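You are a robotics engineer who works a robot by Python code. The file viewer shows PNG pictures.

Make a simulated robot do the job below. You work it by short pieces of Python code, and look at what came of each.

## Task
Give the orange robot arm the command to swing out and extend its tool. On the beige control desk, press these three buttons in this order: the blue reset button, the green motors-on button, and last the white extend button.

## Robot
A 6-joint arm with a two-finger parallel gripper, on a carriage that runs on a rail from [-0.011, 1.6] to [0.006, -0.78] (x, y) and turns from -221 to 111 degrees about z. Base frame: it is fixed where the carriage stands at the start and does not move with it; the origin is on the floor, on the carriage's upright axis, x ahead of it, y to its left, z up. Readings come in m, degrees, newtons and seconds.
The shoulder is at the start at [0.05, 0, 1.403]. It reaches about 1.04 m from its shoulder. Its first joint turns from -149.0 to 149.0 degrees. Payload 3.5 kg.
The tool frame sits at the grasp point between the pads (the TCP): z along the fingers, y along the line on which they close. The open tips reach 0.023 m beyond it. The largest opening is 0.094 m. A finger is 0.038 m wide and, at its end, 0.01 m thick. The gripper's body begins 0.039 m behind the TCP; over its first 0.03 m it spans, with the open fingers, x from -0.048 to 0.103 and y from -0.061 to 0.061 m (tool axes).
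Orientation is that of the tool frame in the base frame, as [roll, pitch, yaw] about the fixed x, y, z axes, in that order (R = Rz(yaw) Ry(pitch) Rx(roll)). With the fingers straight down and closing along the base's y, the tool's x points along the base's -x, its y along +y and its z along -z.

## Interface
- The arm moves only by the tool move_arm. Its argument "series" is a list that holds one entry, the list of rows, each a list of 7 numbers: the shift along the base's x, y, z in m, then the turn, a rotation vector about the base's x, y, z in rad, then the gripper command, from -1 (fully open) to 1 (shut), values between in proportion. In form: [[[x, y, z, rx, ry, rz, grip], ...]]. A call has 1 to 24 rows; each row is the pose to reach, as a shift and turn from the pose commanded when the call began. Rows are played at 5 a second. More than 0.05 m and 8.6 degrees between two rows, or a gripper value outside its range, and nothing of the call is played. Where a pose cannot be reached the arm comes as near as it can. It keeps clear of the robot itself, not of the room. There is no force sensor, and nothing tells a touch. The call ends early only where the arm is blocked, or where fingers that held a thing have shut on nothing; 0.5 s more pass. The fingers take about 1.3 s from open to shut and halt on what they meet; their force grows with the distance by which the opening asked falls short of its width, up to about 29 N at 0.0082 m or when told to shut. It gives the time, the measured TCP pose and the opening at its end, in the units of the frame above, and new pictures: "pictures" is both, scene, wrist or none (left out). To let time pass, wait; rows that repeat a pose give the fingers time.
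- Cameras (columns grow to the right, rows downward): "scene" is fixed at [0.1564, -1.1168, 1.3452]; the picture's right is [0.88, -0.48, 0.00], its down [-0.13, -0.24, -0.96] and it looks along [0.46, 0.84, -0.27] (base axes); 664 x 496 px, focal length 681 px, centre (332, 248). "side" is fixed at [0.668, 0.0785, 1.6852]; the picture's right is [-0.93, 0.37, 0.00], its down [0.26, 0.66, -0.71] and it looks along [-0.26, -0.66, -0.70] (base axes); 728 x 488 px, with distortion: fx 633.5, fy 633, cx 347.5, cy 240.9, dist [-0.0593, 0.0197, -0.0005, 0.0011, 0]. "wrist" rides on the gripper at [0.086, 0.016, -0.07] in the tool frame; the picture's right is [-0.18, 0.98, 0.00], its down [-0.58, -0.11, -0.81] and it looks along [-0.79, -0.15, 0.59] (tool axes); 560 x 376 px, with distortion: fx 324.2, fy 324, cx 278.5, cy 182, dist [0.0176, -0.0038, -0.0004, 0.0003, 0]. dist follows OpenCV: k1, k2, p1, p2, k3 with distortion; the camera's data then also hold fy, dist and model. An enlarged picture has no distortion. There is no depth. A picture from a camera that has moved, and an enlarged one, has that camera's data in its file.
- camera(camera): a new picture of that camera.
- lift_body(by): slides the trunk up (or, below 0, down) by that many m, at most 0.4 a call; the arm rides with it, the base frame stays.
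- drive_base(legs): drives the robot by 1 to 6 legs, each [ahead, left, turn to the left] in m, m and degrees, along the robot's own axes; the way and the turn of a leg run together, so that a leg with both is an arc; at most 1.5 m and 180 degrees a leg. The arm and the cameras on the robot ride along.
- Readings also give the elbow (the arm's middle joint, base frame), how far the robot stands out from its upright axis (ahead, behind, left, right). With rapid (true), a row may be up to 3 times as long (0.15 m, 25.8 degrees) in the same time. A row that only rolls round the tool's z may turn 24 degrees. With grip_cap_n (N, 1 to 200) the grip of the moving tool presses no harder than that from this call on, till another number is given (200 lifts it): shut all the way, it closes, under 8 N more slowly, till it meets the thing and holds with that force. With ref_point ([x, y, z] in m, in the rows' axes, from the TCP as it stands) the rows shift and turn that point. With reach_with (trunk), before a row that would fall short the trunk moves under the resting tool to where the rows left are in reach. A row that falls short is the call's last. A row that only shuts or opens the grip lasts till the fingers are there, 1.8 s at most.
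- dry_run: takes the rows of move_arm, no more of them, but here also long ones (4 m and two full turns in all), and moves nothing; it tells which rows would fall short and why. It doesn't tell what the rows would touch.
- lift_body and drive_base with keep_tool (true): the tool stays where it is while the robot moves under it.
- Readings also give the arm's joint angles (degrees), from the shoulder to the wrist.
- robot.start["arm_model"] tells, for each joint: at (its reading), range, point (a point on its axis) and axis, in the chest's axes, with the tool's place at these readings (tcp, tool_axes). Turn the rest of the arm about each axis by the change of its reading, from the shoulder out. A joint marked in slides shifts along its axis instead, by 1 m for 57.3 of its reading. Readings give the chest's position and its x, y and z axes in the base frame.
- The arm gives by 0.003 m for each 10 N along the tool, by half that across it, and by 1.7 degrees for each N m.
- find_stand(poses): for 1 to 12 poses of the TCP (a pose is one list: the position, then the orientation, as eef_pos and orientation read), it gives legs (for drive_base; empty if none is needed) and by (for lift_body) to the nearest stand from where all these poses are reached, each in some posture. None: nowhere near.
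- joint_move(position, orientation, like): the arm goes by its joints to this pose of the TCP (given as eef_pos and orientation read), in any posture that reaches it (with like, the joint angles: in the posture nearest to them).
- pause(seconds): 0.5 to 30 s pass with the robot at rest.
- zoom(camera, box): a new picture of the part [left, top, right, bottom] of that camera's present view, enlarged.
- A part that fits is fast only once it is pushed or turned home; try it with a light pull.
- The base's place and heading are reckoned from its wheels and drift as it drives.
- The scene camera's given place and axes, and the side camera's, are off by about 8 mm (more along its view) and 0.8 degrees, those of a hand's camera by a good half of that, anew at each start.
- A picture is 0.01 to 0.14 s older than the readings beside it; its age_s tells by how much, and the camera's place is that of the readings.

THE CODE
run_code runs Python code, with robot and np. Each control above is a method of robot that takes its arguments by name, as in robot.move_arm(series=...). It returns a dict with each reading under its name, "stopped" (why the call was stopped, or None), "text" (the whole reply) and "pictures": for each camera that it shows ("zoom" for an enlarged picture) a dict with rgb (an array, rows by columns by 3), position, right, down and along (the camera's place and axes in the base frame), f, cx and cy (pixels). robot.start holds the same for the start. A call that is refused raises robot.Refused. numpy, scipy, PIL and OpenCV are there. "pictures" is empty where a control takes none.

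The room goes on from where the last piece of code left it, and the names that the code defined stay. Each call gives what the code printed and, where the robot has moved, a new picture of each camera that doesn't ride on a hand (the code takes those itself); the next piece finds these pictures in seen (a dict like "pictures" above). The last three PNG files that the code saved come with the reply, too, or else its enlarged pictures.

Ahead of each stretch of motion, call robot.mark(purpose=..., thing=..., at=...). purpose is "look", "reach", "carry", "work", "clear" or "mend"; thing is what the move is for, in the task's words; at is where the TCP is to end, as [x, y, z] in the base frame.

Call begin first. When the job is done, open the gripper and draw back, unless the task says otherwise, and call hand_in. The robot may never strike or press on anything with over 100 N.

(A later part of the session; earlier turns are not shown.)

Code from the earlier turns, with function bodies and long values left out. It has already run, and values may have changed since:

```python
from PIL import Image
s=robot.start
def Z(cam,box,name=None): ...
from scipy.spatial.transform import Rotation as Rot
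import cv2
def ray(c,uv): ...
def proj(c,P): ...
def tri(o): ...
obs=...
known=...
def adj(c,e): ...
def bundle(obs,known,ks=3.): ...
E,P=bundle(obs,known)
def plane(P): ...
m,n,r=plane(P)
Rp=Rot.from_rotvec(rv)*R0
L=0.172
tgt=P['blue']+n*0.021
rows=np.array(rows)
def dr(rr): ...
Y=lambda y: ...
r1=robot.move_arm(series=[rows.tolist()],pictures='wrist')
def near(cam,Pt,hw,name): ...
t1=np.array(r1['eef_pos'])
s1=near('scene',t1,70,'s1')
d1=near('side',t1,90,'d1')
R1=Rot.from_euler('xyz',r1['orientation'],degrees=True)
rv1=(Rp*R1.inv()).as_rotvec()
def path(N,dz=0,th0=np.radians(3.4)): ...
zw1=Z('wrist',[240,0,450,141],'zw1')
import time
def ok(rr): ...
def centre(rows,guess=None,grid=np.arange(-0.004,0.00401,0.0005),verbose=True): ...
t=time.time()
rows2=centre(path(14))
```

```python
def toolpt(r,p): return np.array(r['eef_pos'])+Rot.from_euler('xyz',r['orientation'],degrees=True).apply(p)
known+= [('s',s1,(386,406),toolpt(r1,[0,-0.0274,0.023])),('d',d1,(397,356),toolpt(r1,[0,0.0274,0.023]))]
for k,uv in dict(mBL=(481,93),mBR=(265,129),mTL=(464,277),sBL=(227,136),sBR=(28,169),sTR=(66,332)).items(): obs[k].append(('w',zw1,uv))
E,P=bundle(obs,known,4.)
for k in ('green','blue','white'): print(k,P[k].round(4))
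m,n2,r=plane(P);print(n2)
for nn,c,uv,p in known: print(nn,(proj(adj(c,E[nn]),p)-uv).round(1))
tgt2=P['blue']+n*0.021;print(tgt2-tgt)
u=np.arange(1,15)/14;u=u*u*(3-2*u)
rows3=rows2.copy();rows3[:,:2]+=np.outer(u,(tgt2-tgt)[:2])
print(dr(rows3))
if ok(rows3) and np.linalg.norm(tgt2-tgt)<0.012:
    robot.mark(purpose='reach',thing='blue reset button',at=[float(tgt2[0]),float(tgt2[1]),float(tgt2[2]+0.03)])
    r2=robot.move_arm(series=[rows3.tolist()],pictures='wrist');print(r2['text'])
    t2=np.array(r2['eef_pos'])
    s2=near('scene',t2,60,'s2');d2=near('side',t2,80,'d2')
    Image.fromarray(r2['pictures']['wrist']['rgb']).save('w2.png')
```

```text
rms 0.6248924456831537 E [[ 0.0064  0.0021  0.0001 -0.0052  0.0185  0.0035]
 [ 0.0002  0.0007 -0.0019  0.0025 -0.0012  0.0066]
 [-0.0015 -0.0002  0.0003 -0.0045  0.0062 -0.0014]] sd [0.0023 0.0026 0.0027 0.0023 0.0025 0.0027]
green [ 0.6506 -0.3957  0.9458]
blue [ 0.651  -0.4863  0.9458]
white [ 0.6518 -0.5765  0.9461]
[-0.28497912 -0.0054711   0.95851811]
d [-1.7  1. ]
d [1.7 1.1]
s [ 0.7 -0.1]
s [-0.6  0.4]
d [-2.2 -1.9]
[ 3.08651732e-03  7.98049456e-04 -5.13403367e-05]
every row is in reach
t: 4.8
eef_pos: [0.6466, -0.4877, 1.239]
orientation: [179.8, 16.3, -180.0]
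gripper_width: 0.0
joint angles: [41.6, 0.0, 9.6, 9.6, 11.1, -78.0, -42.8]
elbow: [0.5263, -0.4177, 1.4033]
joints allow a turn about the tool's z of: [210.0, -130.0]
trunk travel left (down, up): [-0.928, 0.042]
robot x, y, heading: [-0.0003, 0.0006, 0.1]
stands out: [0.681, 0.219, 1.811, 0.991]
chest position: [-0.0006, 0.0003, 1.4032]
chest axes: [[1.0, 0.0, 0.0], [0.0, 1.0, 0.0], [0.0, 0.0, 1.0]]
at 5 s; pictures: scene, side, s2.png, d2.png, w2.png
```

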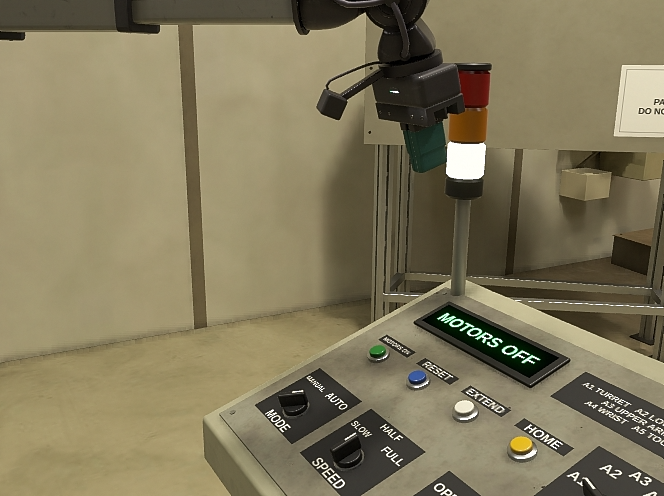

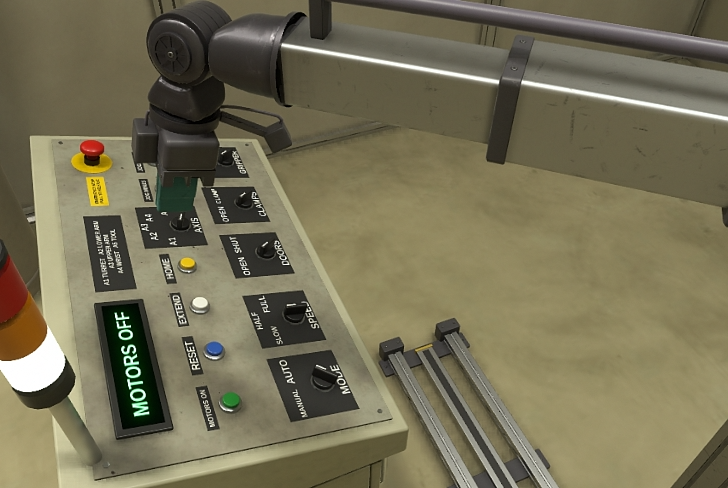

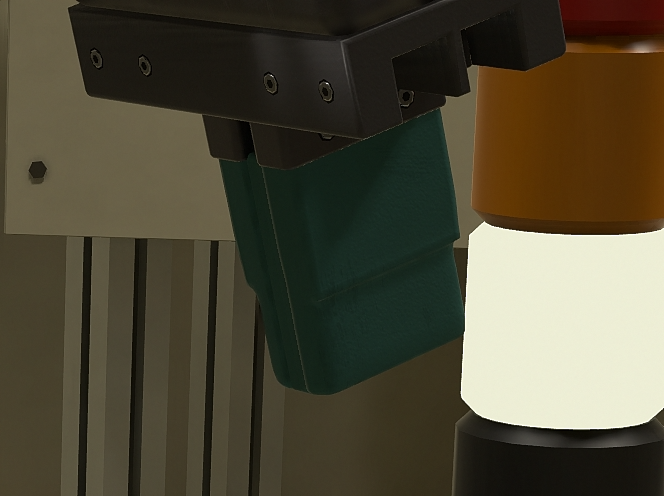

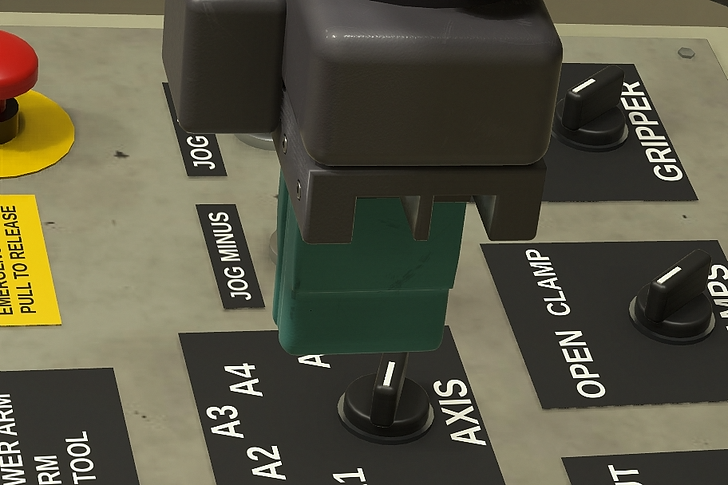

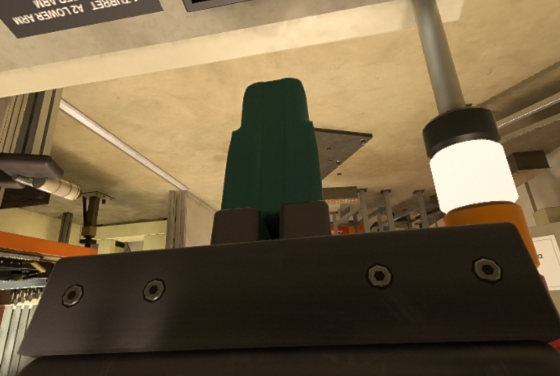

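```python
known+= [('s',s2,(397,365),toolpt(r2,[0,-0.009,0.023])),('d',d2,(363,353),toolpt(r2,[0,0.009,0.0225]))]
E,P=bundle(obs,known,4.)
for k in ('green','blue','white'): print(k,P[k].round(4))
for nn,c,uv,p in known: print(nn,(proj(adj(c,E[nn]),p)-uv).round(1))
tip=toolpt(r2,[0,0,0.023]);print('tip',tip,tip-P['blue'])
by=float(P['blue'][2]+0.025-tip[2]);print(by)
robot.mark(purpose='reach',thing='blue reset button',at=[float(t2[0]),float(t2[1]),float(t2[2]+by)])
r3=robot.lift_body(by=by);print(r3['text'])
t3=np.array(r3['eef_pos'])
s3=near('scene',P['blue']+[0,0,.015],56,'s3');d3=near('side',P['blue']+[0,0,.015],62,'d3')
w3=Z('wrist',[170,0,380,141],'w3')
```

```text
rms 0.6346514801017022 E [[ 0.0047  0.0023  0.0039 -0.0034  0.019   0.0001]
 [ 0.0019 -0.0007  0.0025  0.0028 -0.0021  0.0093]
 [-0.0019  0.0002  0.0003 -0.0068  0.0066 -0.0014]] sd [0.001  0.0015 0.0012 0.0011 0.0015 0.0012]
green [ 0.6487 -0.3966  0.9491]
blue [ 0.6491 -0.4867  0.9492]
white [ 0.6497 -0.5763  0.9496]
d [-1.1  1.4]
d [1.2 1.2]
s [-0.5 -0.4]
s [0.9 0.7]
d [-3.2 -0.3]
s [-2.6  0.7]
d [-0.9 -2.9]
tip [ 0.65305529 -0.48761972  1.21692461] [ 0.00399571 -0.000928    0.2676845 ]
-0.24268449835617334
t: 8.1
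eef_pos: [0.6478, -0.4868, 0.9963]
orientation: [179.8, 16.3, -180.0]
gripper_width: 0.0
joint angles: [41.6, 0.0, 9.6, 9.6, 11.1, -77.9, -42.8]
elbow: [0.524, -0.4201, 1.1615]
trunk travel left (down, up): [-0.685, 0.285]
robot x, y, heading: [-0.0003, 0.0006, 0.1]
stands out: [0.681, 0.219, 1.811, 0.991]
chest position: [0.0003, -0.0008, 1.1613]
chest axes: [[1.0, 0.0, 0.0], [0.0, 1.0, 0.0], [0.0, 0.0, 1.0]]
at 8 s; pictures: scene, side, s3.png, d3.png, w3.png
```

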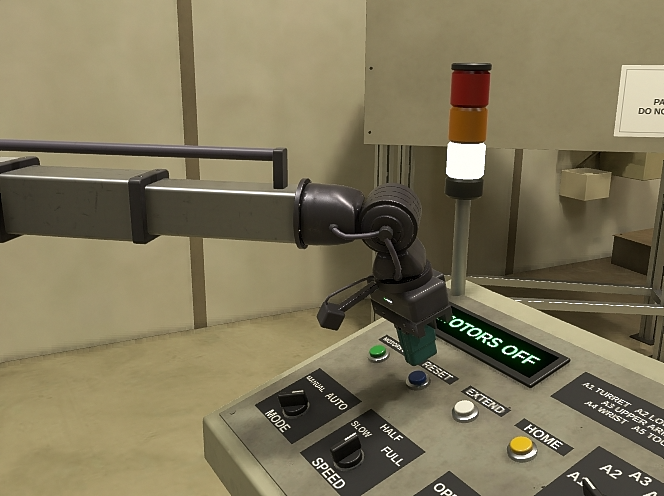

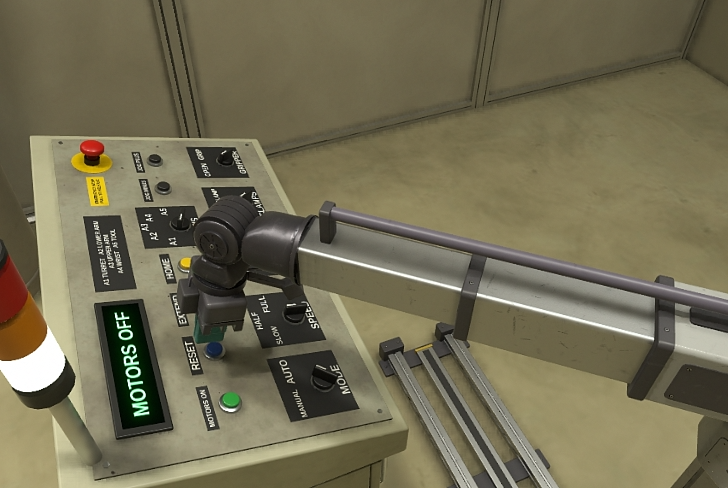

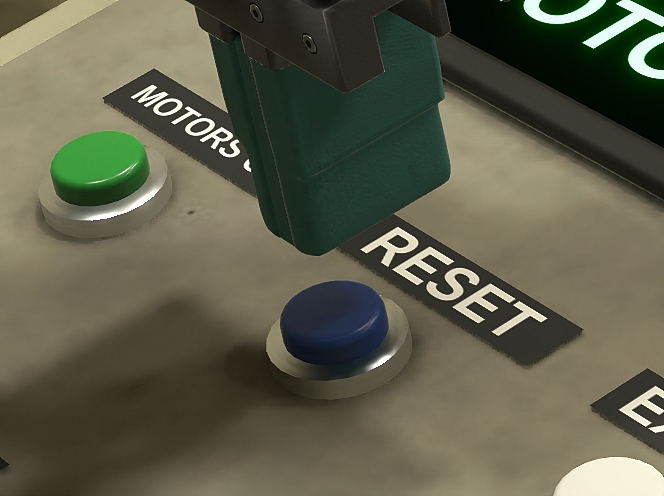

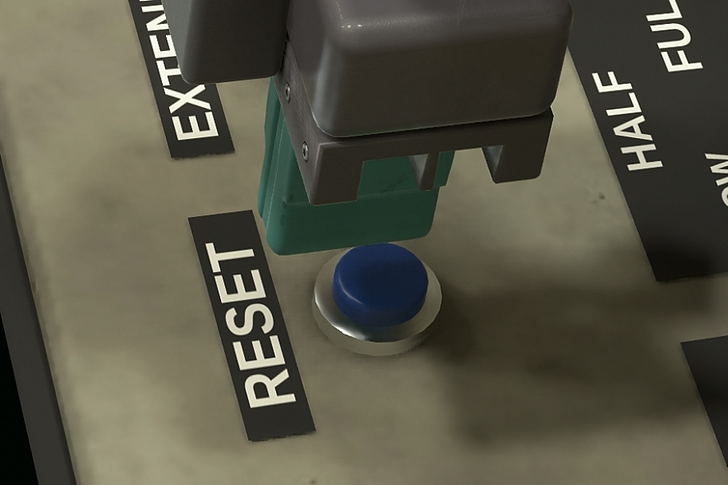

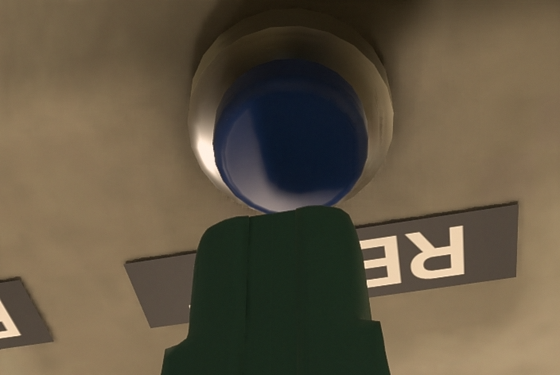

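```python
known+= [('s',s3,(383,218),toolpt(r3,[0,-0.009,0.0225])),('d',d3,(353,246),toolpt(r3,[0,0.009,0.0225]))]
obs['blue']+=[('s',s3,(334,311)),('d',d3,(381,275))]
E,P=bundle(obs,known,4.)
for k in ('green','blue','white'): print(k,P[k].round(4))
for nn,c,uv,p in known: print(nn,(proj(adj(c,E[nn]),p)-uv).round(1))
m,n,r=plane(P);print(n,[(P[k]-m)@n for k in ('green','blue','white')])
tip=toolpt(r3,[0,0,0.023]);print('tip',tip,tip-P['blue'],'vertical gap',(tip-P['blue'])@n/n[2])
print('wrist pred',proj(adj(w3,E['w']),P['blue']),[proj(adj(w3,E['w']),P[k]).round() for k in ('rBL','rTL','rBR','rTR')])
e1=np.cross([0,1,0],n);e1/=np.linalg.norm(e1);e2=np.cross(n,e1)
def circ(C,rad): 
    a=np.linspace(0,2*np.pi,40);return C+rad*(np.outer(np.cos(a),e1)+np.outer(np.sin(a),e2))
def overlay(c,nn,r,k,name):
    im=c['rgb'].copy();cc=adj(c,E[nn])
    def pl(Q,col): cv2.polylines(im,[np.round(proj(cc,Q)*16).astype(np.int32)],True,col,1,cv2.LINE_AA,4)
    pl(np.array([toolpt(r,[x,y,.023]) for x,y in((-.019,-.01),(.019,-.01),(.019,.01),(-.019,.01))]),(255,0,0))
    pl(circ(P[k],.0115),(255,255,0));pl(circ(P[k]-n*.006,.0155),(0,255,255));pl(circ(P[k]-n*.010,.0155),(255,0,255))
    Image.fromarray(im).save(name+'.png')
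overlay(s3,'s',r3,'blue','o1');overlay(d3,'d',r3,'blue','o2');overlay(w3,'w',r3,'blue','o3')
```

```text
rms 0.6468972654689967 E [[ 0.0049  0.0022  0.004  -0.0034  0.0188 -0.0001]
 [ 0.0019 -0.0012  0.0018  0.002  -0.0022  0.0092]
 [-0.0017  0.0001  0.0003 -0.0071  0.0069 -0.0013]] sd [0.0007 0.0009 0.0008 0.0006 0.0008 0.0007]
green [ 0.649  -0.3962  0.949 ]
blue [ 0.6493 -0.4863  0.9497]
white [ 0.65   -0.576   0.9495]
d [-1.4  1.3]
d [1.1 1. ]
s [-0.6 -0.5]
s [0.8 0.7]
d [-3.3 -0.5]
s [-2.2  0.9]
d [ 0.2 -3.1]
s [ 0.  -0.3]
d [-0.5  0.7]
[-0.28861923 -0.00440768  0.95743382] [np.float64(0.009184459326568351), np.float64(0.010160918119940226), np.float64(0.01012863017884517)]
tip [ 0.65425529 -0.48671972  0.97422461] [ 0.00495746 -0.00043045  0.02449163] vertical gap 0.02299918136236911
wrist pred [279.03914099 158.90121411] [array([507., 207.]), array([506., 279.]), array([117., 267.]), array([143., 329.])]
at 8 s; pictures: o1.png, o2.png, o3.png
```

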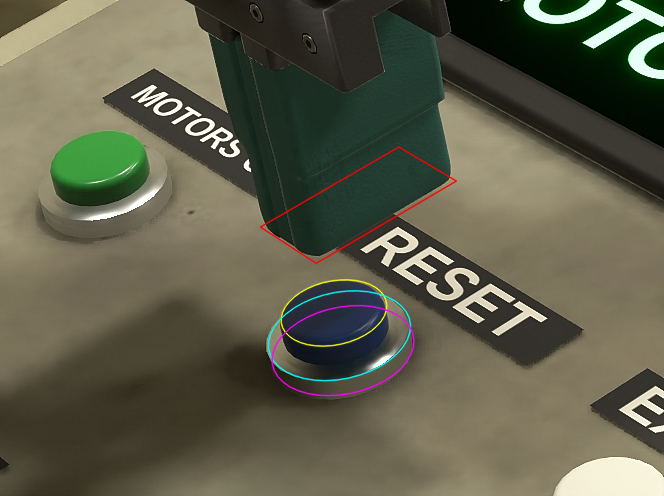

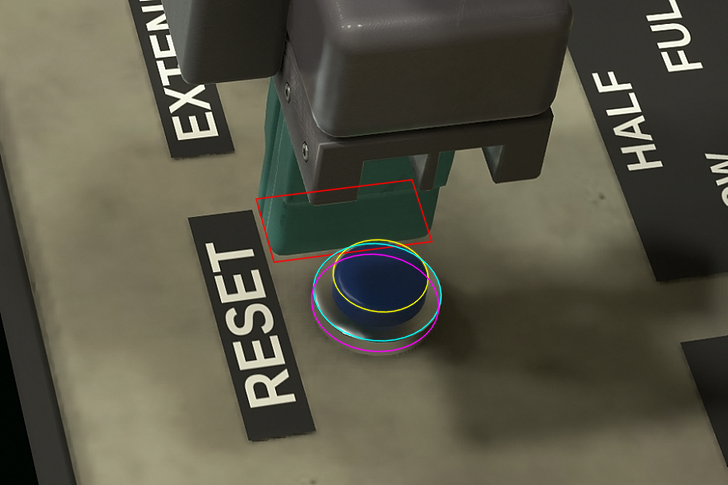

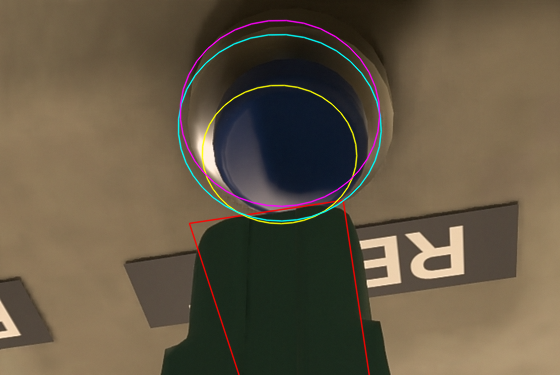

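```python
robot.mark(purpose='work',thing='blue reset button',at=[float(t3[0]),float(t3[1]),float(t3[2]-0.030)])
r4=robot.lift_body(by=-0.030);print(r4['text'])
s4=near('scene',P['blue']+[0,0,.015],56,'s4');d4=near('side',P['blue']+[0,0,.015],62,'d4')
w4=Z('wrist',[170,0,380,141],'w4')
```

```text
t: 9.3
eef_pos: [0.6473, -0.4872, 0.9696]
orientation: [179.8, 16.5, -180.0]
gripper_width: 0.0001
joint angles: [41.6, 0.0, 9.6, 9.6, 11.3, -77.9, -42.9]
elbow: [0.5251, -0.4199, 1.1361]
trunk travel left (down, up): [-0.659, 0.311]
robot x, y, heading: [-0.0003, 0.0006, 0.1]
stands out: [0.68, 0.219, 1.811, 0.991]
chest position: [0.0, -0.0005, 1.1341]
chest axes: [[1.0, 0.0, 0.0005], [0.0, 1.0, -0.0004], [-0.0005, 0.0004, 1.0]]
stopped: the arm was blocked; the commanded pose is now the measured one
at 9 s; pictures: scene, side, s4.png, d4.png, w4.png
```

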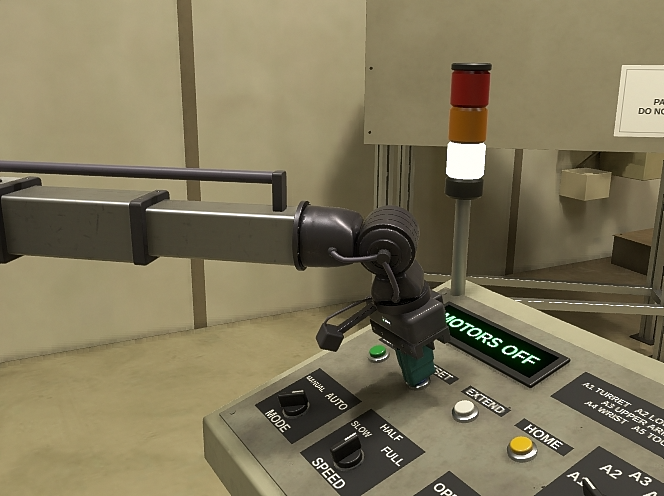

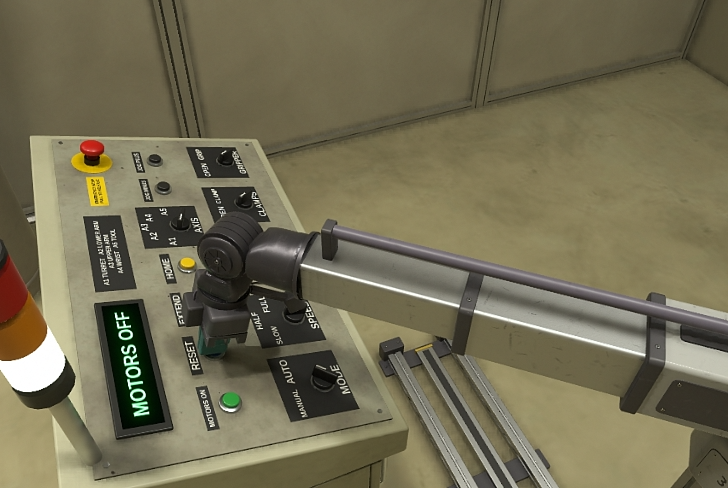

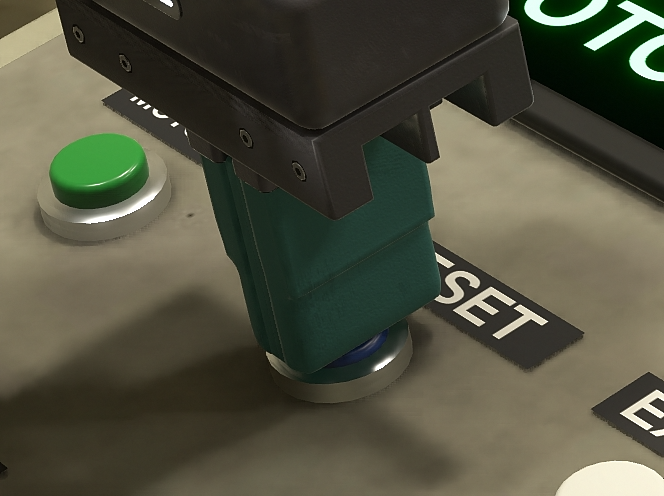

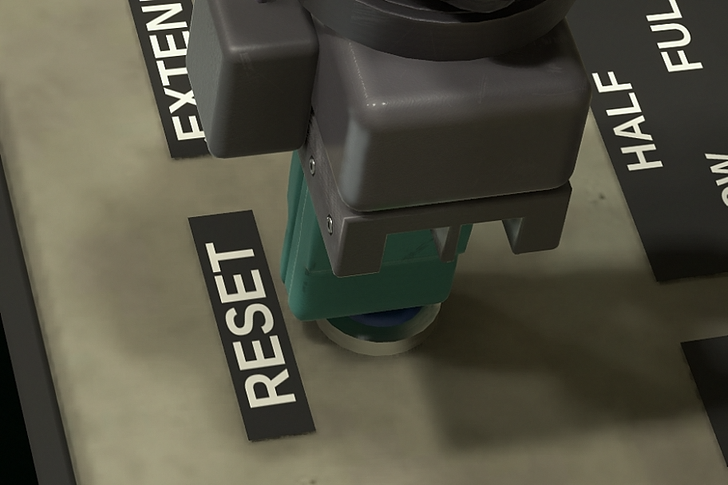

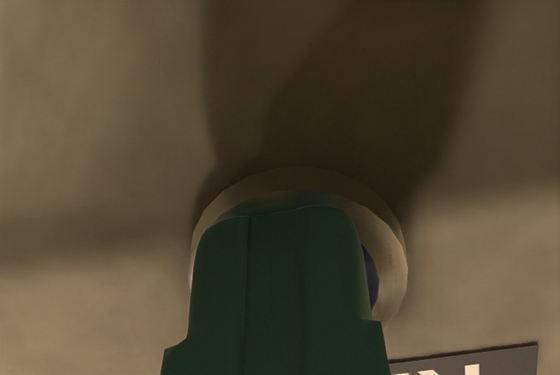

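```python
t4=np.array(r4['eef_pos'])
robot.mark(purpose='clear',thing='blue reset button',at=[float(t4[0]),float(t4[1]),float(t4[2]+0.025)])
r5=robot.lift_body(by=0.025);print(r5['text'])
t5=np.array(r5['eef_pos'])
s5=near('scene',P['blue']+[0.04,0,.015],130,'s5')
def lat(r,k,N):
    d=P[k]-toolpt(r,[0,0,.023])+[0.002,0,0]
    u=np.arange(1,N+1)/N;u=u*u*(3-2*u)
    return np.array([[d[0]*x,d[1]*x,0,0,0,0,1] for x in u])
rg=centre(lat(r5,'green',6));print(rg.round(4),dr(rg))
```

```text
t: 10.2
eef_pos: [0.6476, -0.4876, 0.9942]
orientation: [179.9, 16.4, -180.0]
gripper_width: 0.0
joint angles: [41.6, 0.0, 9.6, 9.6, 11.2, -77.9, -42.8]
elbow: [0.5282, -0.4205, 1.1579]
trunk travel left (down, up): [-0.684, 0.286]
robot x, y, heading: [-0.0003, 0.0006, 0.1]
stands out: [0.682, 0.218, 1.811, 0.991]
chest position: [0.0007, -0.0001, 1.1582]
chest axes: [[1.0, 0.0, 0.0], [0.0, 1.0, 0.0], [0.0, 0.0, 1.0]]
1 -2.5 2.0 10
2 -2.75 1.75 10
3 -2.0 2.5 10
4 -2.25 2.25 10
5 -1.5 3.0 10
6 -1.75 2.75 10
[[-2.00e-04  6.80e-03 -2.00e-04  0.00e+00  0.00e+00  0.00e+00  1.00e+00]
 [-8.00e-04  2.37e-02 -5.00e-04  0.00e+00  0.00e+00  0.00e+00  1.00e+00]
 [-1.60e-03  4.57e-02  2.00e-04  0.00e+00  0.00e+00  0.00e+00  1.00e+00]
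 [-2.30e-03  6.76e-02  0.00e+00  0.00e+00  0.00e+00  0.00e+00  1.00e+00]
 [-2.90e-03  8.46e-02  8.00e-04  0.00e+00  0.00e+00  0.00e+00  1.00e+00]
 [-3.10e-03  9.13e-02  5.00e-04  0.00e+00  0.00e+00  0.00e+00  1.00e+00]] every row is in reach
at 10 s; pictures: scene, side, s5.png
```

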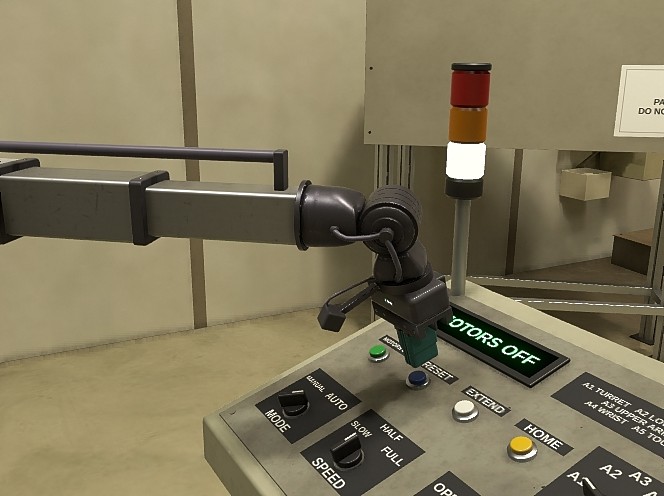

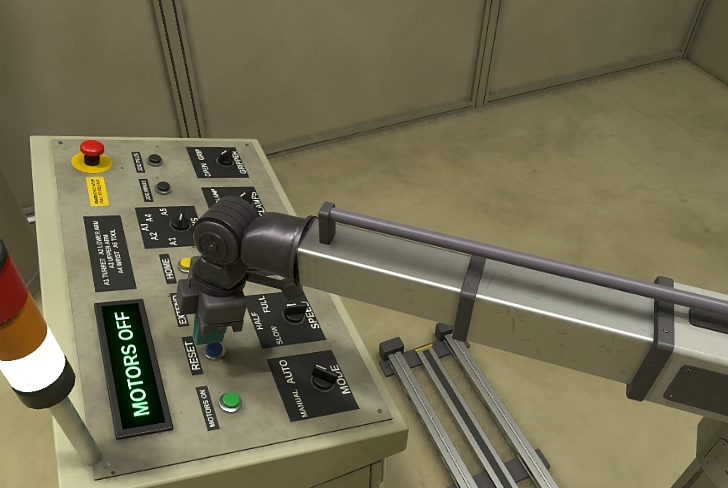

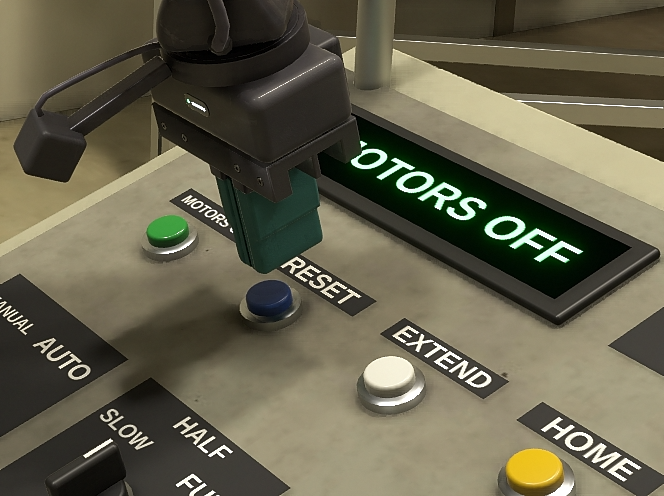

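```python
rg[:,2]=np.linspace(0,0.0005,6)
assert ok(rg)
robot.mark(purpose='reach',thing='green motors-on button',at=(t5+rg[-1,:3]).tolist())
r6=robot.move_arm(series=[rg.tolist()]);print(r6['text'])
t6=np.array(r6['eef_pos'])
depth=(toolpt(r4,[0,0,.023])-P['blue'])@n/n[2];print('blue depth',depth)
off=toolpt(r6,[0,0,.023])-P['green'];print('off',off)
w6=Z('wrist',[170,0,380,141],'w6')
if np.hypot(off[0]-.002,off[1])<0.004:
    by=-float((toolpt(r6,[0,0,.023])-toolpt(r4,[0,0,.023]))@n/n[2]+0.001);print(by)
    robot.mark(purpose='work',thing='green motors-on button',at=(t6+[0,0,by]).tolist())
    r7=robot.lift_body(by=by);print(r7['text'])
    s7=near('scene',P['green']+[0,0,.015],56,'s7');d7=near('side',P['green']+[0,0,.015],62,'d7')
```

```text
t: 12.0
eef_pos: [0.6449, -0.3954, 0.9941]
orientation: [179.9, 16.4, -180.0]
gripper_width: 0.0
joint angles: [36.0, 0.0, 7.9, 7.9, 9.9, -76.8, -37.2]
elbow: [0.5141, -0.3372, 1.1585]
joints allow a turn about the tool's z of: [200.0, -130.0]
trunk travel left (down, up): [-0.684, 0.286]
robot x, y, heading: [-0.0003, 0.0006, 0.1]
stands out: [0.677, 0.219, 1.811, 0.991]
chest position: [0.0007, -0.0001, 1.1582]
chest axes: [[1.0, 0.0, 0.0], [0.0, 1.0, 0.0], [0.0, 0.0, 1.0]]
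blue depth -0.0035488012744118867
off [0.00242838 0.00088301 0.02300835]
-0.025801181495127733
t: 13.2
eef_pos: [0.6439, -0.3953, 0.9695]
orientation: [179.8, 16.5, 180.0]
gripper_width: 0.0
joint angles: [36.0, 0.0, 7.9, 7.9, 10.0, -76.9, -37.2]
elbow: [0.5129, -0.3368, 1.1345]
trunk travel left (down, up): [-0.658, 0.312]
robot x, y, heading: [-0.0003, 0.0006, 0.1]
stands out: [0.677, 0.218, 1.811, 0.991]
chest position: [-0.0001, -0.0004, 1.1328]
chest axes: [[1.0, 0.0, 0.0003], [0.0, 1.0, -0.0002], [-0.0003, 0.0002, 1.0]]
stopped: the arm was blocked; the commanded pose is now the measured one
at 13 s; pictures: scene, side, w6.png, s7.png, d7.png
```

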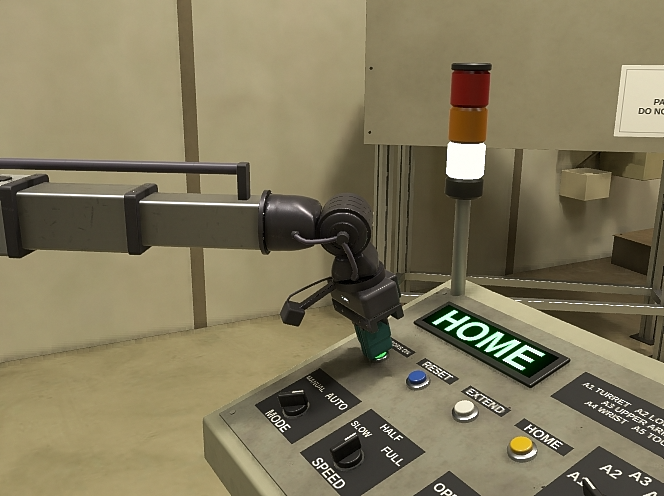

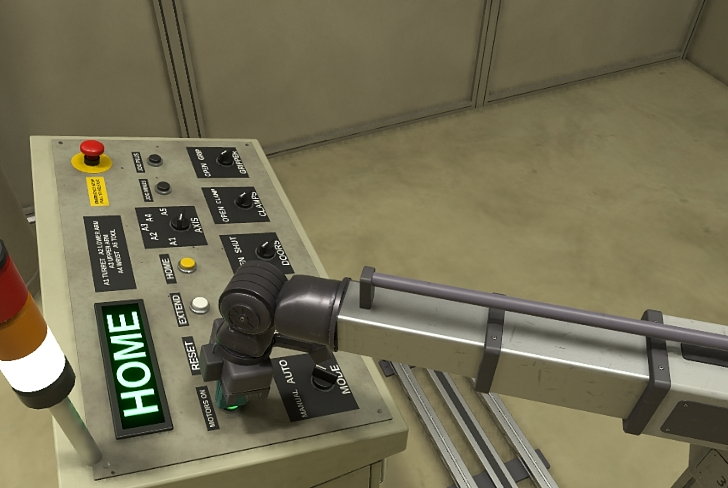

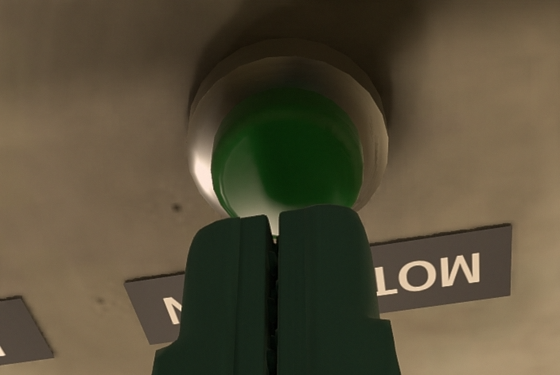

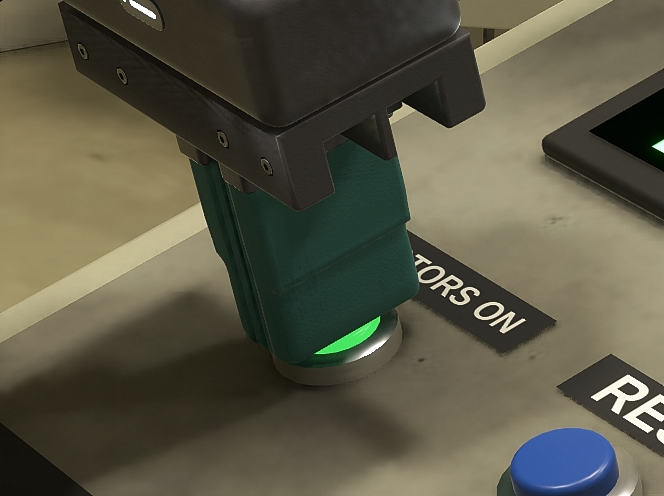

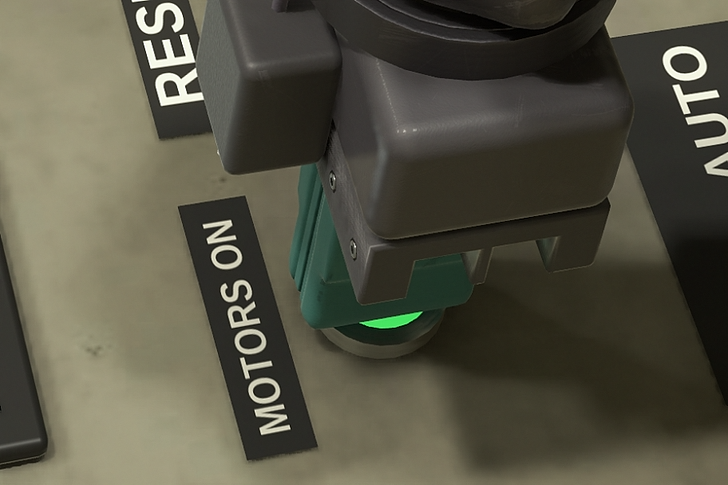

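```python
t7=np.array(r7['eef_pos'])
robot.mark(purpose='clear',thing='green motors-on button',at=(t7+[0,0,0.025]).tolist())
r8=robot.lift_body(by=0.025);print(r8['text'])
t8=np.array(r8['eef_pos'])
rw=centre(lat(r8,'white',8),grid=np.arange(-0.004,0.00401,0.001))
rw[:,2]=np.polyval(np.polyfit(rw[:,1],rw[:,2],1),rw[:,1]);print(rw[:,:3].round(4))
assert ok(rw) and t8[2]>0.99
robot.mark(purpose='reach',thing='white extend button',at=(t8+rw[-1,:3]).tolist())
r9=robot.move_arm(series=[rw.tolist()]);print(r9['text'])
t9=np.array(r9['eef_pos'])
off=toolpt(r9,[0,0,.023])-P['white'];print('off',off)
w9=Z('wrist',[170,0,380,141],'w9')
if np.hypot(off[0]-.002,off[1])<0.004:
    by=-float((toolpt(r9,[0,0,.023])-(toolpt(r4,[0,0,.023])+toolpt(r7,[0,0,.023]))/2)@n/n[2]+0.0012);print(by)
    robot.mark(purpose='work',thing='white extend button',at=(t9+[0,0,by]).tolist())
    r10=robot.lift_body(by=by);print(r10['text'])
    s10=near('scene',P['white']+[0,0,.015],56,'s10');d10=near('side',P['white']+[0,0,.015],62,'d10')
```

```text
t: 14.1
eef_pos: [0.6449, -0.3959, 0.9945]
orientation: [179.9, 16.4, -180.0]
gripper_width: 0.0
joint angles: [36.0, 0.0, 7.9, 7.9, 10.0, -76.8, -37.2]
elbow: [0.5169, -0.3386, 1.1589]
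trunk travel left (down, up): [-0.683, 0.287]
robot x, y, heading: [-0.0003, 0.0006, 0.1]
stands out: [0.678, 0.218, 1.811, 0.991]
chest position: [-0.0007, 0.0007, 1.1587]
chest axes: [[1.0, 0.0, 0.0], [0.0, 1.0, 0.0], [0.0, 0.0, 1.0]]
1 -2.0 2.0 5
2 -2.0 2.0 5
3 -2.0 2.0 5
4 -2.0 2.0 5
5 -1.0 3.0 5
6 -1.0 3.0 5
7 -1.0 3.0 5
8 -2.0 2.0 5
[[ 0.000e+00 -7.700e-03 -1.000e-04]
 [ 1.000e-04 -2.810e-02  0.000e+00]
 [ 2.000e-04 -5.700e-02  2.000e-04]
 [ 3.000e-04 -9.010e-02  3.000e-04]
 [ 4.000e-04 -1.231e-01  5.000e-04]
 [ 5.000e-04 -1.520e-01  6.000e-04]
 [ 6.000e-04 -1.724e-01  7.000e-04]
 [ 6.000e-04 -1.801e-01  7.000e-04]]
t: 15.6
eef_pos: [0.6446, -0.5289, 0.9928]
orientation: [179.8, 16.4, -179.9]
gripper_width: 0.0
joint angles: [44.1, 0.0, 10.3, 10.3, 11.8, -78.5, -45.5]
elbow: [0.5236, -0.4583, 1.1599]
out of reach, approached as far as the arm can: row 6 (row 6: the arm can't take that pose from this posture; short by 0.02 m and 0.0 degrees)
joints allow a turn about the tool's z of: [210.0, -120.0]
trunk travel left (down, up): [-0.683, 0.287]
robot x, y, heading: [-0.0003, 0.0006, 0.1]
stands out: [0.678, 0.218, 1.811, 0.991]
chest position: [-0.0007, 0.0005, 1.1586]
chest axes: [[1.0, 0.0001, 0.0], [-0.0001, 1.0, 0.0001], [0.0, -0.0001, 1.0]]
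off [0.00106781 0.04718499 0.02123016]
at 16 s; pictures: scene, side, w9.png
```

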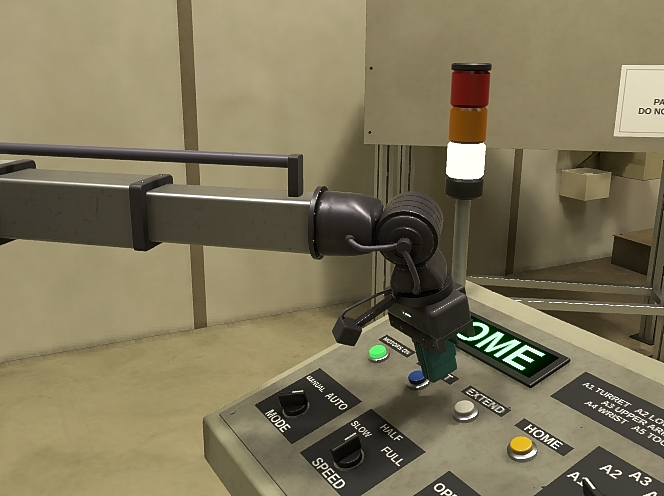

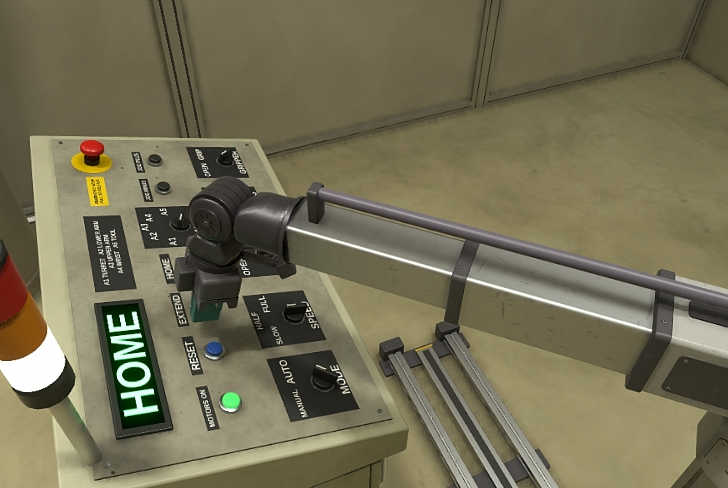

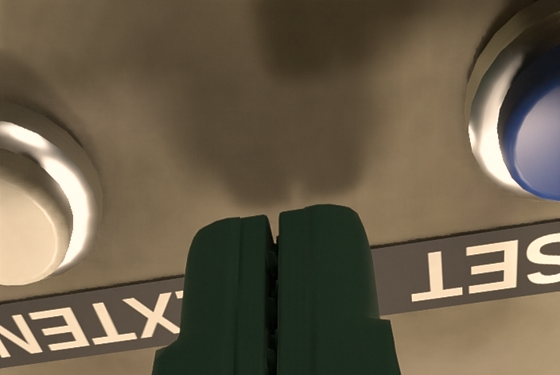

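```python
rw=centre(lat(r9,'white',4));print(rw[:,:3].round(4))
assert ok(rw)
robot.mark(purpose='reach',thing='white extend button',at=(t9+rw[-1,:3]).tolist())
r9=robot.move_arm(series=[rw.tolist()]);print(r9['text'])
t9=np.array(r9['eef_pos'])
off=toolpt(r9,[0,0,.023])-P['white'];print('off',off)
w9=Z('wrist',[170,0,380,141],'w9')
if np.hypot(off[0]-.002,off[1])<0.004:
    by=-float((toolpt(r9,[0,0,.023])-(toolpt(r4,[0,0,.023])+toolpt(r7,[0,0,.023]))/2)@n/n[2]+0.0012);print(by)
    robot.mark(purpose='work',thing='white extend button',at=(t9+[0,0,by]).tolist())
    r10=robot.lift_body(by=by);print(r10['text'])
    s10=near('scene',P['white']+[0,0,.015],56,'s10');d10=near('side',P['white']+[0,0,.015],62,'d10')
```

```text
1 -1.5 3.0 10
2 -1.25 3.25 10
3 -0.5 4.5 11
4 0.0 4.5 10
[[ 0.0001 -0.0074  0.0008]
 [ 0.0005 -0.0236  0.001 ]
 [ 0.0008 -0.0398  0.002 ]
 [ 0.0009 -0.0472  0.0023]]
t: 16.7
eef_pos: [0.6454, -0.5761, 0.994]
orientation: [179.9, 16.4, 180.0]
gripper_width: 0.0
joint angles: [46.5, 0.0, 11.3, 11.3, 12.2, -78.9, -47.7]
elbow: [0.529, -0.5015, 1.1605]
joints allow a turn about the tool's z of: [220.0, -120.0]
trunk travel left (down, up): [-0.683, 0.287]
robot x, y, heading: [-0.0003, 0.0006, 0.1]
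stands out: [0.679, 0.218, 1.811, 0.991]
chest position: [-0.0007, 0.0007, 1.1586]
chest axes: [[1.0, 0.0, 0.0], [0.0, 1.0, 0.0], [0.0, 0.0, 1.0]]
off [ 1.86799241e-03 -6.64868674e-05  2.24300569e-02]
-0.026331403616512625
t: 17.7
eef_pos: [0.646, -0.5761, 0.9691]
orientation: [-179.9, 17.0, -179.9]
gripper_width: 0.0
joint angles: [46.5, 0.0, 11.3, 11.3, 12.5, -78.4, -47.8]
elbow: [0.5293, -0.5033, 1.1323]
trunk travel left (down, up): [-0.657, 0.313]
robot x, y, heading: [-0.0003, 0.0006, 0.1]
stands out: [0.678, 0.218, 1.811, 0.991]
chest position: [-0.0014, 0.0006, 1.1322]
chest axes: [[1.0, 0.0001, 0.001], [-0.0001, 1.0, -0.001], [-0.001, 0.001, 1.0]]
at 18 s; pictures: scene, side, w9.png, s10.png, d10.png
```

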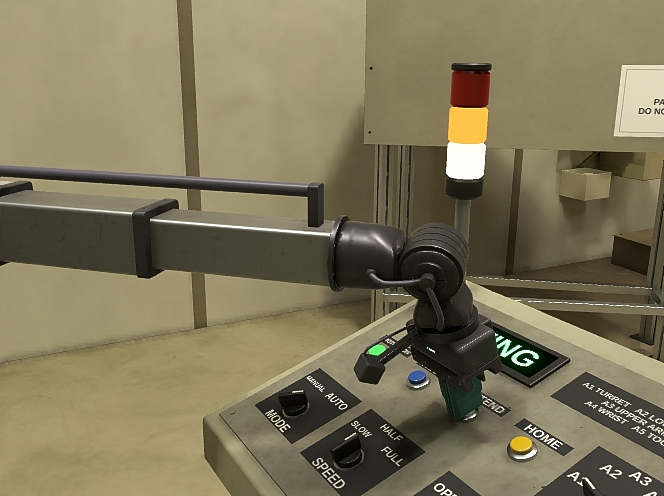

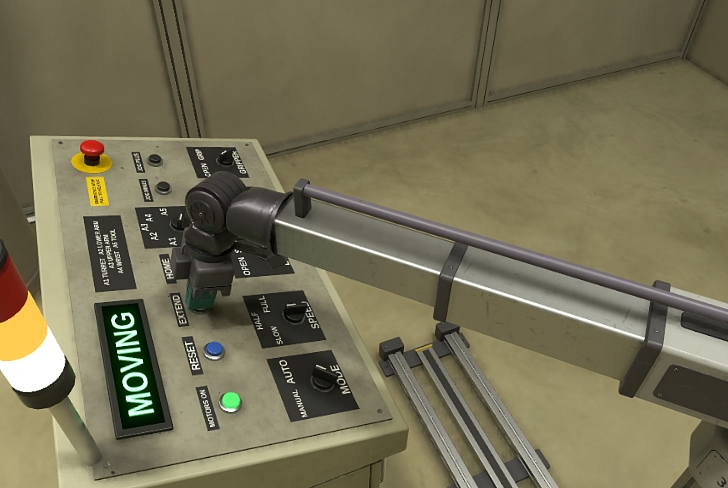

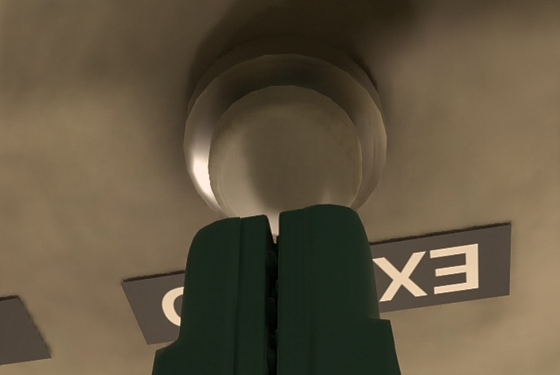

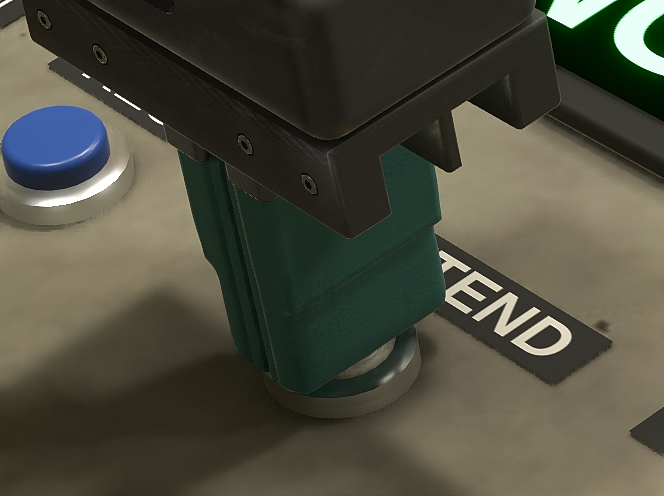

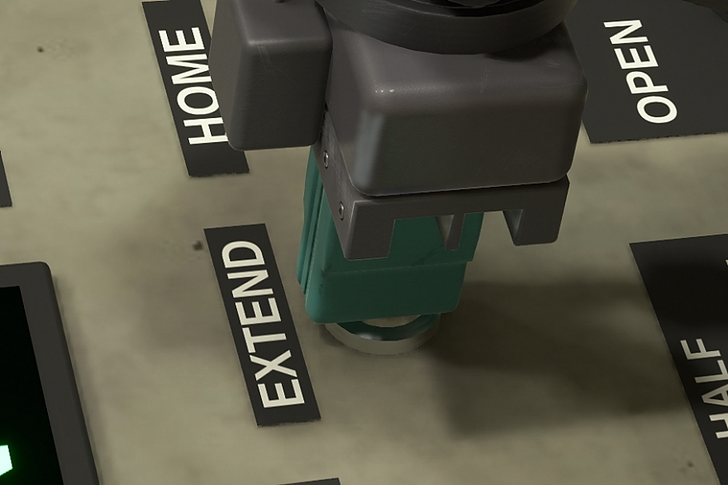

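```python
t10=np.array(r10['eef_pos']);a1=np.radians(r10['joint angles'][0]);back=-0.29*np.array([np.cos(a1),-np.sin(a1),0])
robot.mark(purpose='clear',thing='white extend button',at=(t10+back+[0,0,0.14]).tolist())
r11=robot.lift_body(by=0.14);print(r11['text'])
N=12;u=np.arange(1,N+1)/N;u=u*u*(3-2*u)
rb=np.array([[*(back*x),0,0,0,max(-1,1-2*(i+1)/7)] for i,x in enumerate(u)])
good=[dz for dz in np.arange(-0.004,0.00401,0.0005) if ok(rb+[0,0,dz,0,0,0,0])];print(good)
rb[:,2]=np.median(good)
r12=robot.move_arm(series=[rb.tolist()],pictures='wrist');print(r12['text'])
Image.fromarray(r12['pictures']['wrist']['rgb']).save('w12.png')
```

```text
t: 20.3
eef_pos: [0.6457, -0.5751, 1.1079]
orientation: [179.9, 16.5, -180.0]
gripper_width: 0.0
joint angles: [46.5, 0.0, 11.3, 11.3, 12.3, -78.8, -47.8]
elbow: [0.5267, -0.5029, 1.2704]
trunk travel left (down, up): [-0.797, 0.173]
robot x, y, heading: [-0.0003, 0.0006, 0.1]
stands out: [0.678, 0.219, 1.811, 0.991]
chest position: [0.0005, -0.0005, 1.2735]
chest axes: [[1.0, 0.0, 0.0], [0.0, 1.0, 0.0], [0.0, 0.0, 1.0]]
[np.float64(-0.002), np.float64(-0.0015), np.float64(-0.001), np.float64(-0.0005), np.float64(0.0), np.float64(0.0005000000000000004), np.float64(0.001)]
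t: 23.0
eef_pos: [0.6012, -0.5274, 1.1071]
orientation: [-180.0, 16.6, -180.0]
gripper_width: 0.0539
joint angles: [46.5, 0.0, 9.4, 9.4, 12.3, -78.6, -47.7]
elbow: [0.4837, -0.4532, 1.2736]
out of reach, approached as far as the arm can: row 4 (row 4: the arm can't take that pose from this posture; short by 0.01 m and 0.0 degrees)
joints allow a turn about the tool's z of: [220.0, -120.0]
trunk travel left (down, up): [-0.797, 0.173]
robot x, y, heading: [-0.0003, 0.0006, 0.1]
stands out: [0.634, 0.219, 1.811, 0.991]
chest position: [-0.0006, -0.0009, 1.272]
chest axes: [[1.0, 0.0, -0.0001], [0.0, 1.0, 0.0001], [0.0001, -0.0001, 1.0]]
at 23 s; pictures: scene, side, w12.png
```

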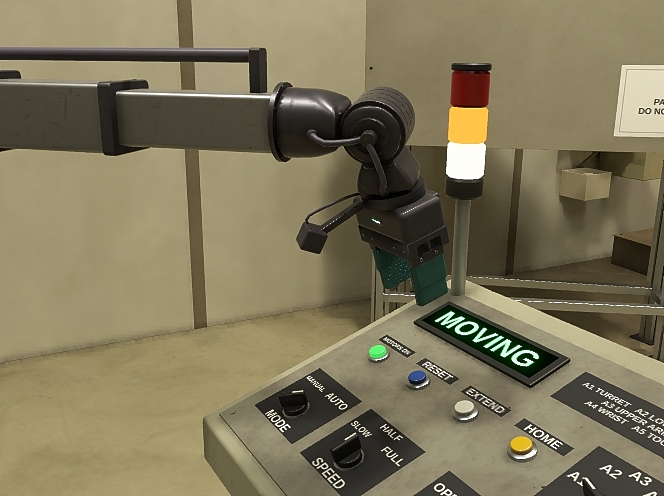

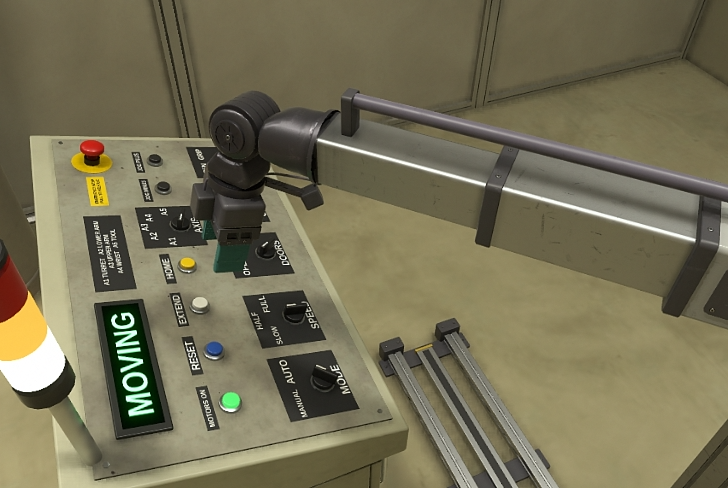

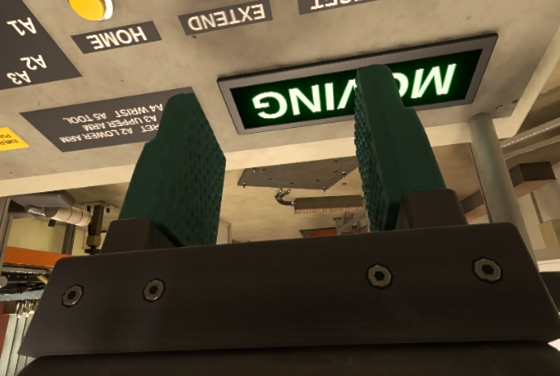

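```python
t12=np.array(r12['eef_pos']);back=-0.22*np.array([np.cos(a1),-np.sin(a1),0])
N=10;u=np.arange(1,N+1)/N;u=u*u*(3-2*u)
rb=centre(np.array([[*(back*x),0,0,0,-1] for x in u]));assert ok(rb)
robot.mark(purpose='clear',thing='control desk',at=(t12+back).tolist())
r13=robot.move_arm(series=[rb.tolist()]);print(r13['text'])
r14=robot.pause(seconds=4);print(r14['t'])
Image.fromarray(robot.camera(camera='wrist')['pictures']['wrist']['rgb']).save('w14.png')
```

```text
1 -3.0 1.5 10
2 -3.75 1.25 11
3 -3.25 1.25 10
4 -4.0 1.0 11
5 -3.0 1.5 10
6 -3.25 1.25 10
7 -3.5 1.0 10
8 -4.25 0.75 11
9 -3.75 0.75 10
10 -4.0 0.5 10
t: 27.3
eef_pos: [0.4495, -0.368, 1.1084]
orientation: [-180.0, 16.6, -180.0]
gripper_width: 0.0939
joint angles: [46.5, 0.0, 3.1, 3.1, 12.3, -78.6, -47.7]
elbow: [0.3293, -0.295, 1.2727]
joints allow a turn about the tool's z of: [220.0, -120.0]
trunk travel left (down, up): [-0.797, 0.173]
robot x, y, heading: [-0.0003, 0.0006, 0.1]
stands out: [0.482, 0.219, 1.811, 0.991]
chest position: [-0.0007, -0.0007, 1.2717]
chest axes: [[1.0, 0.0, 0.0], [0.0, 1.0, 0.0], [0.0, 0.0, 1.0]]
31.3
at 31 s; pictures: scene, side, w14.png
```

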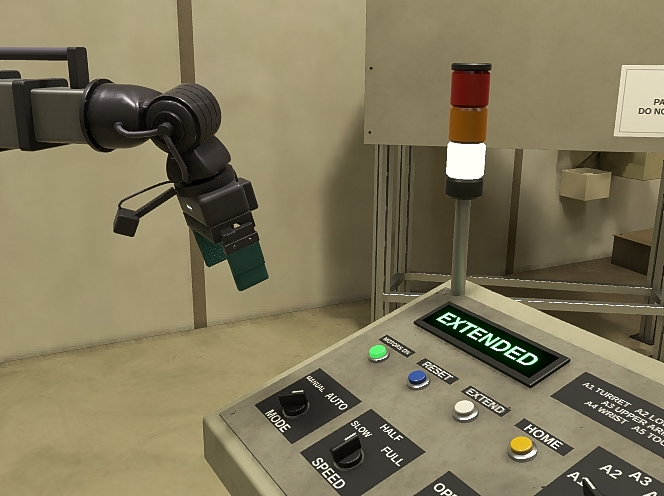

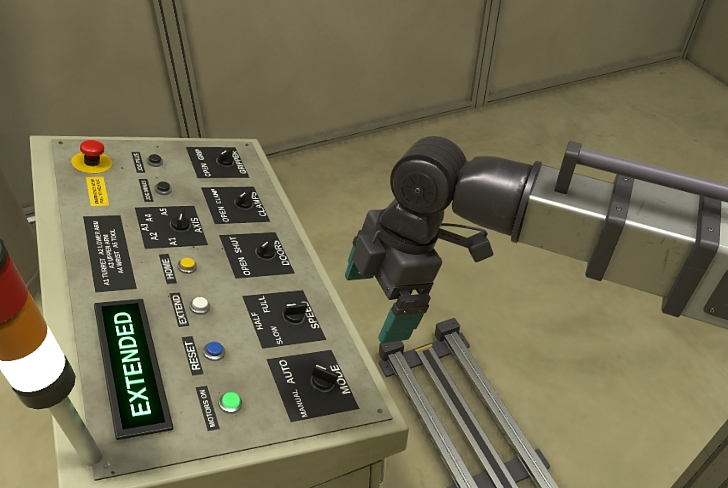

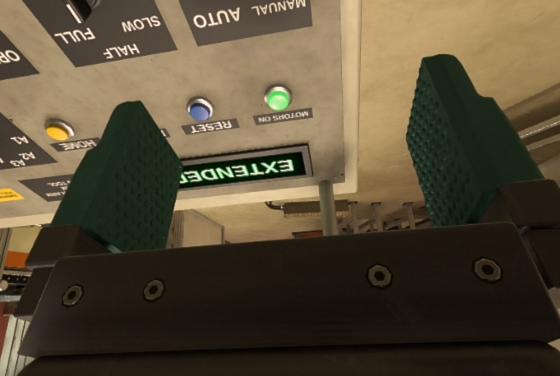

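Request:
hand_in()

```text
Handed in.
```

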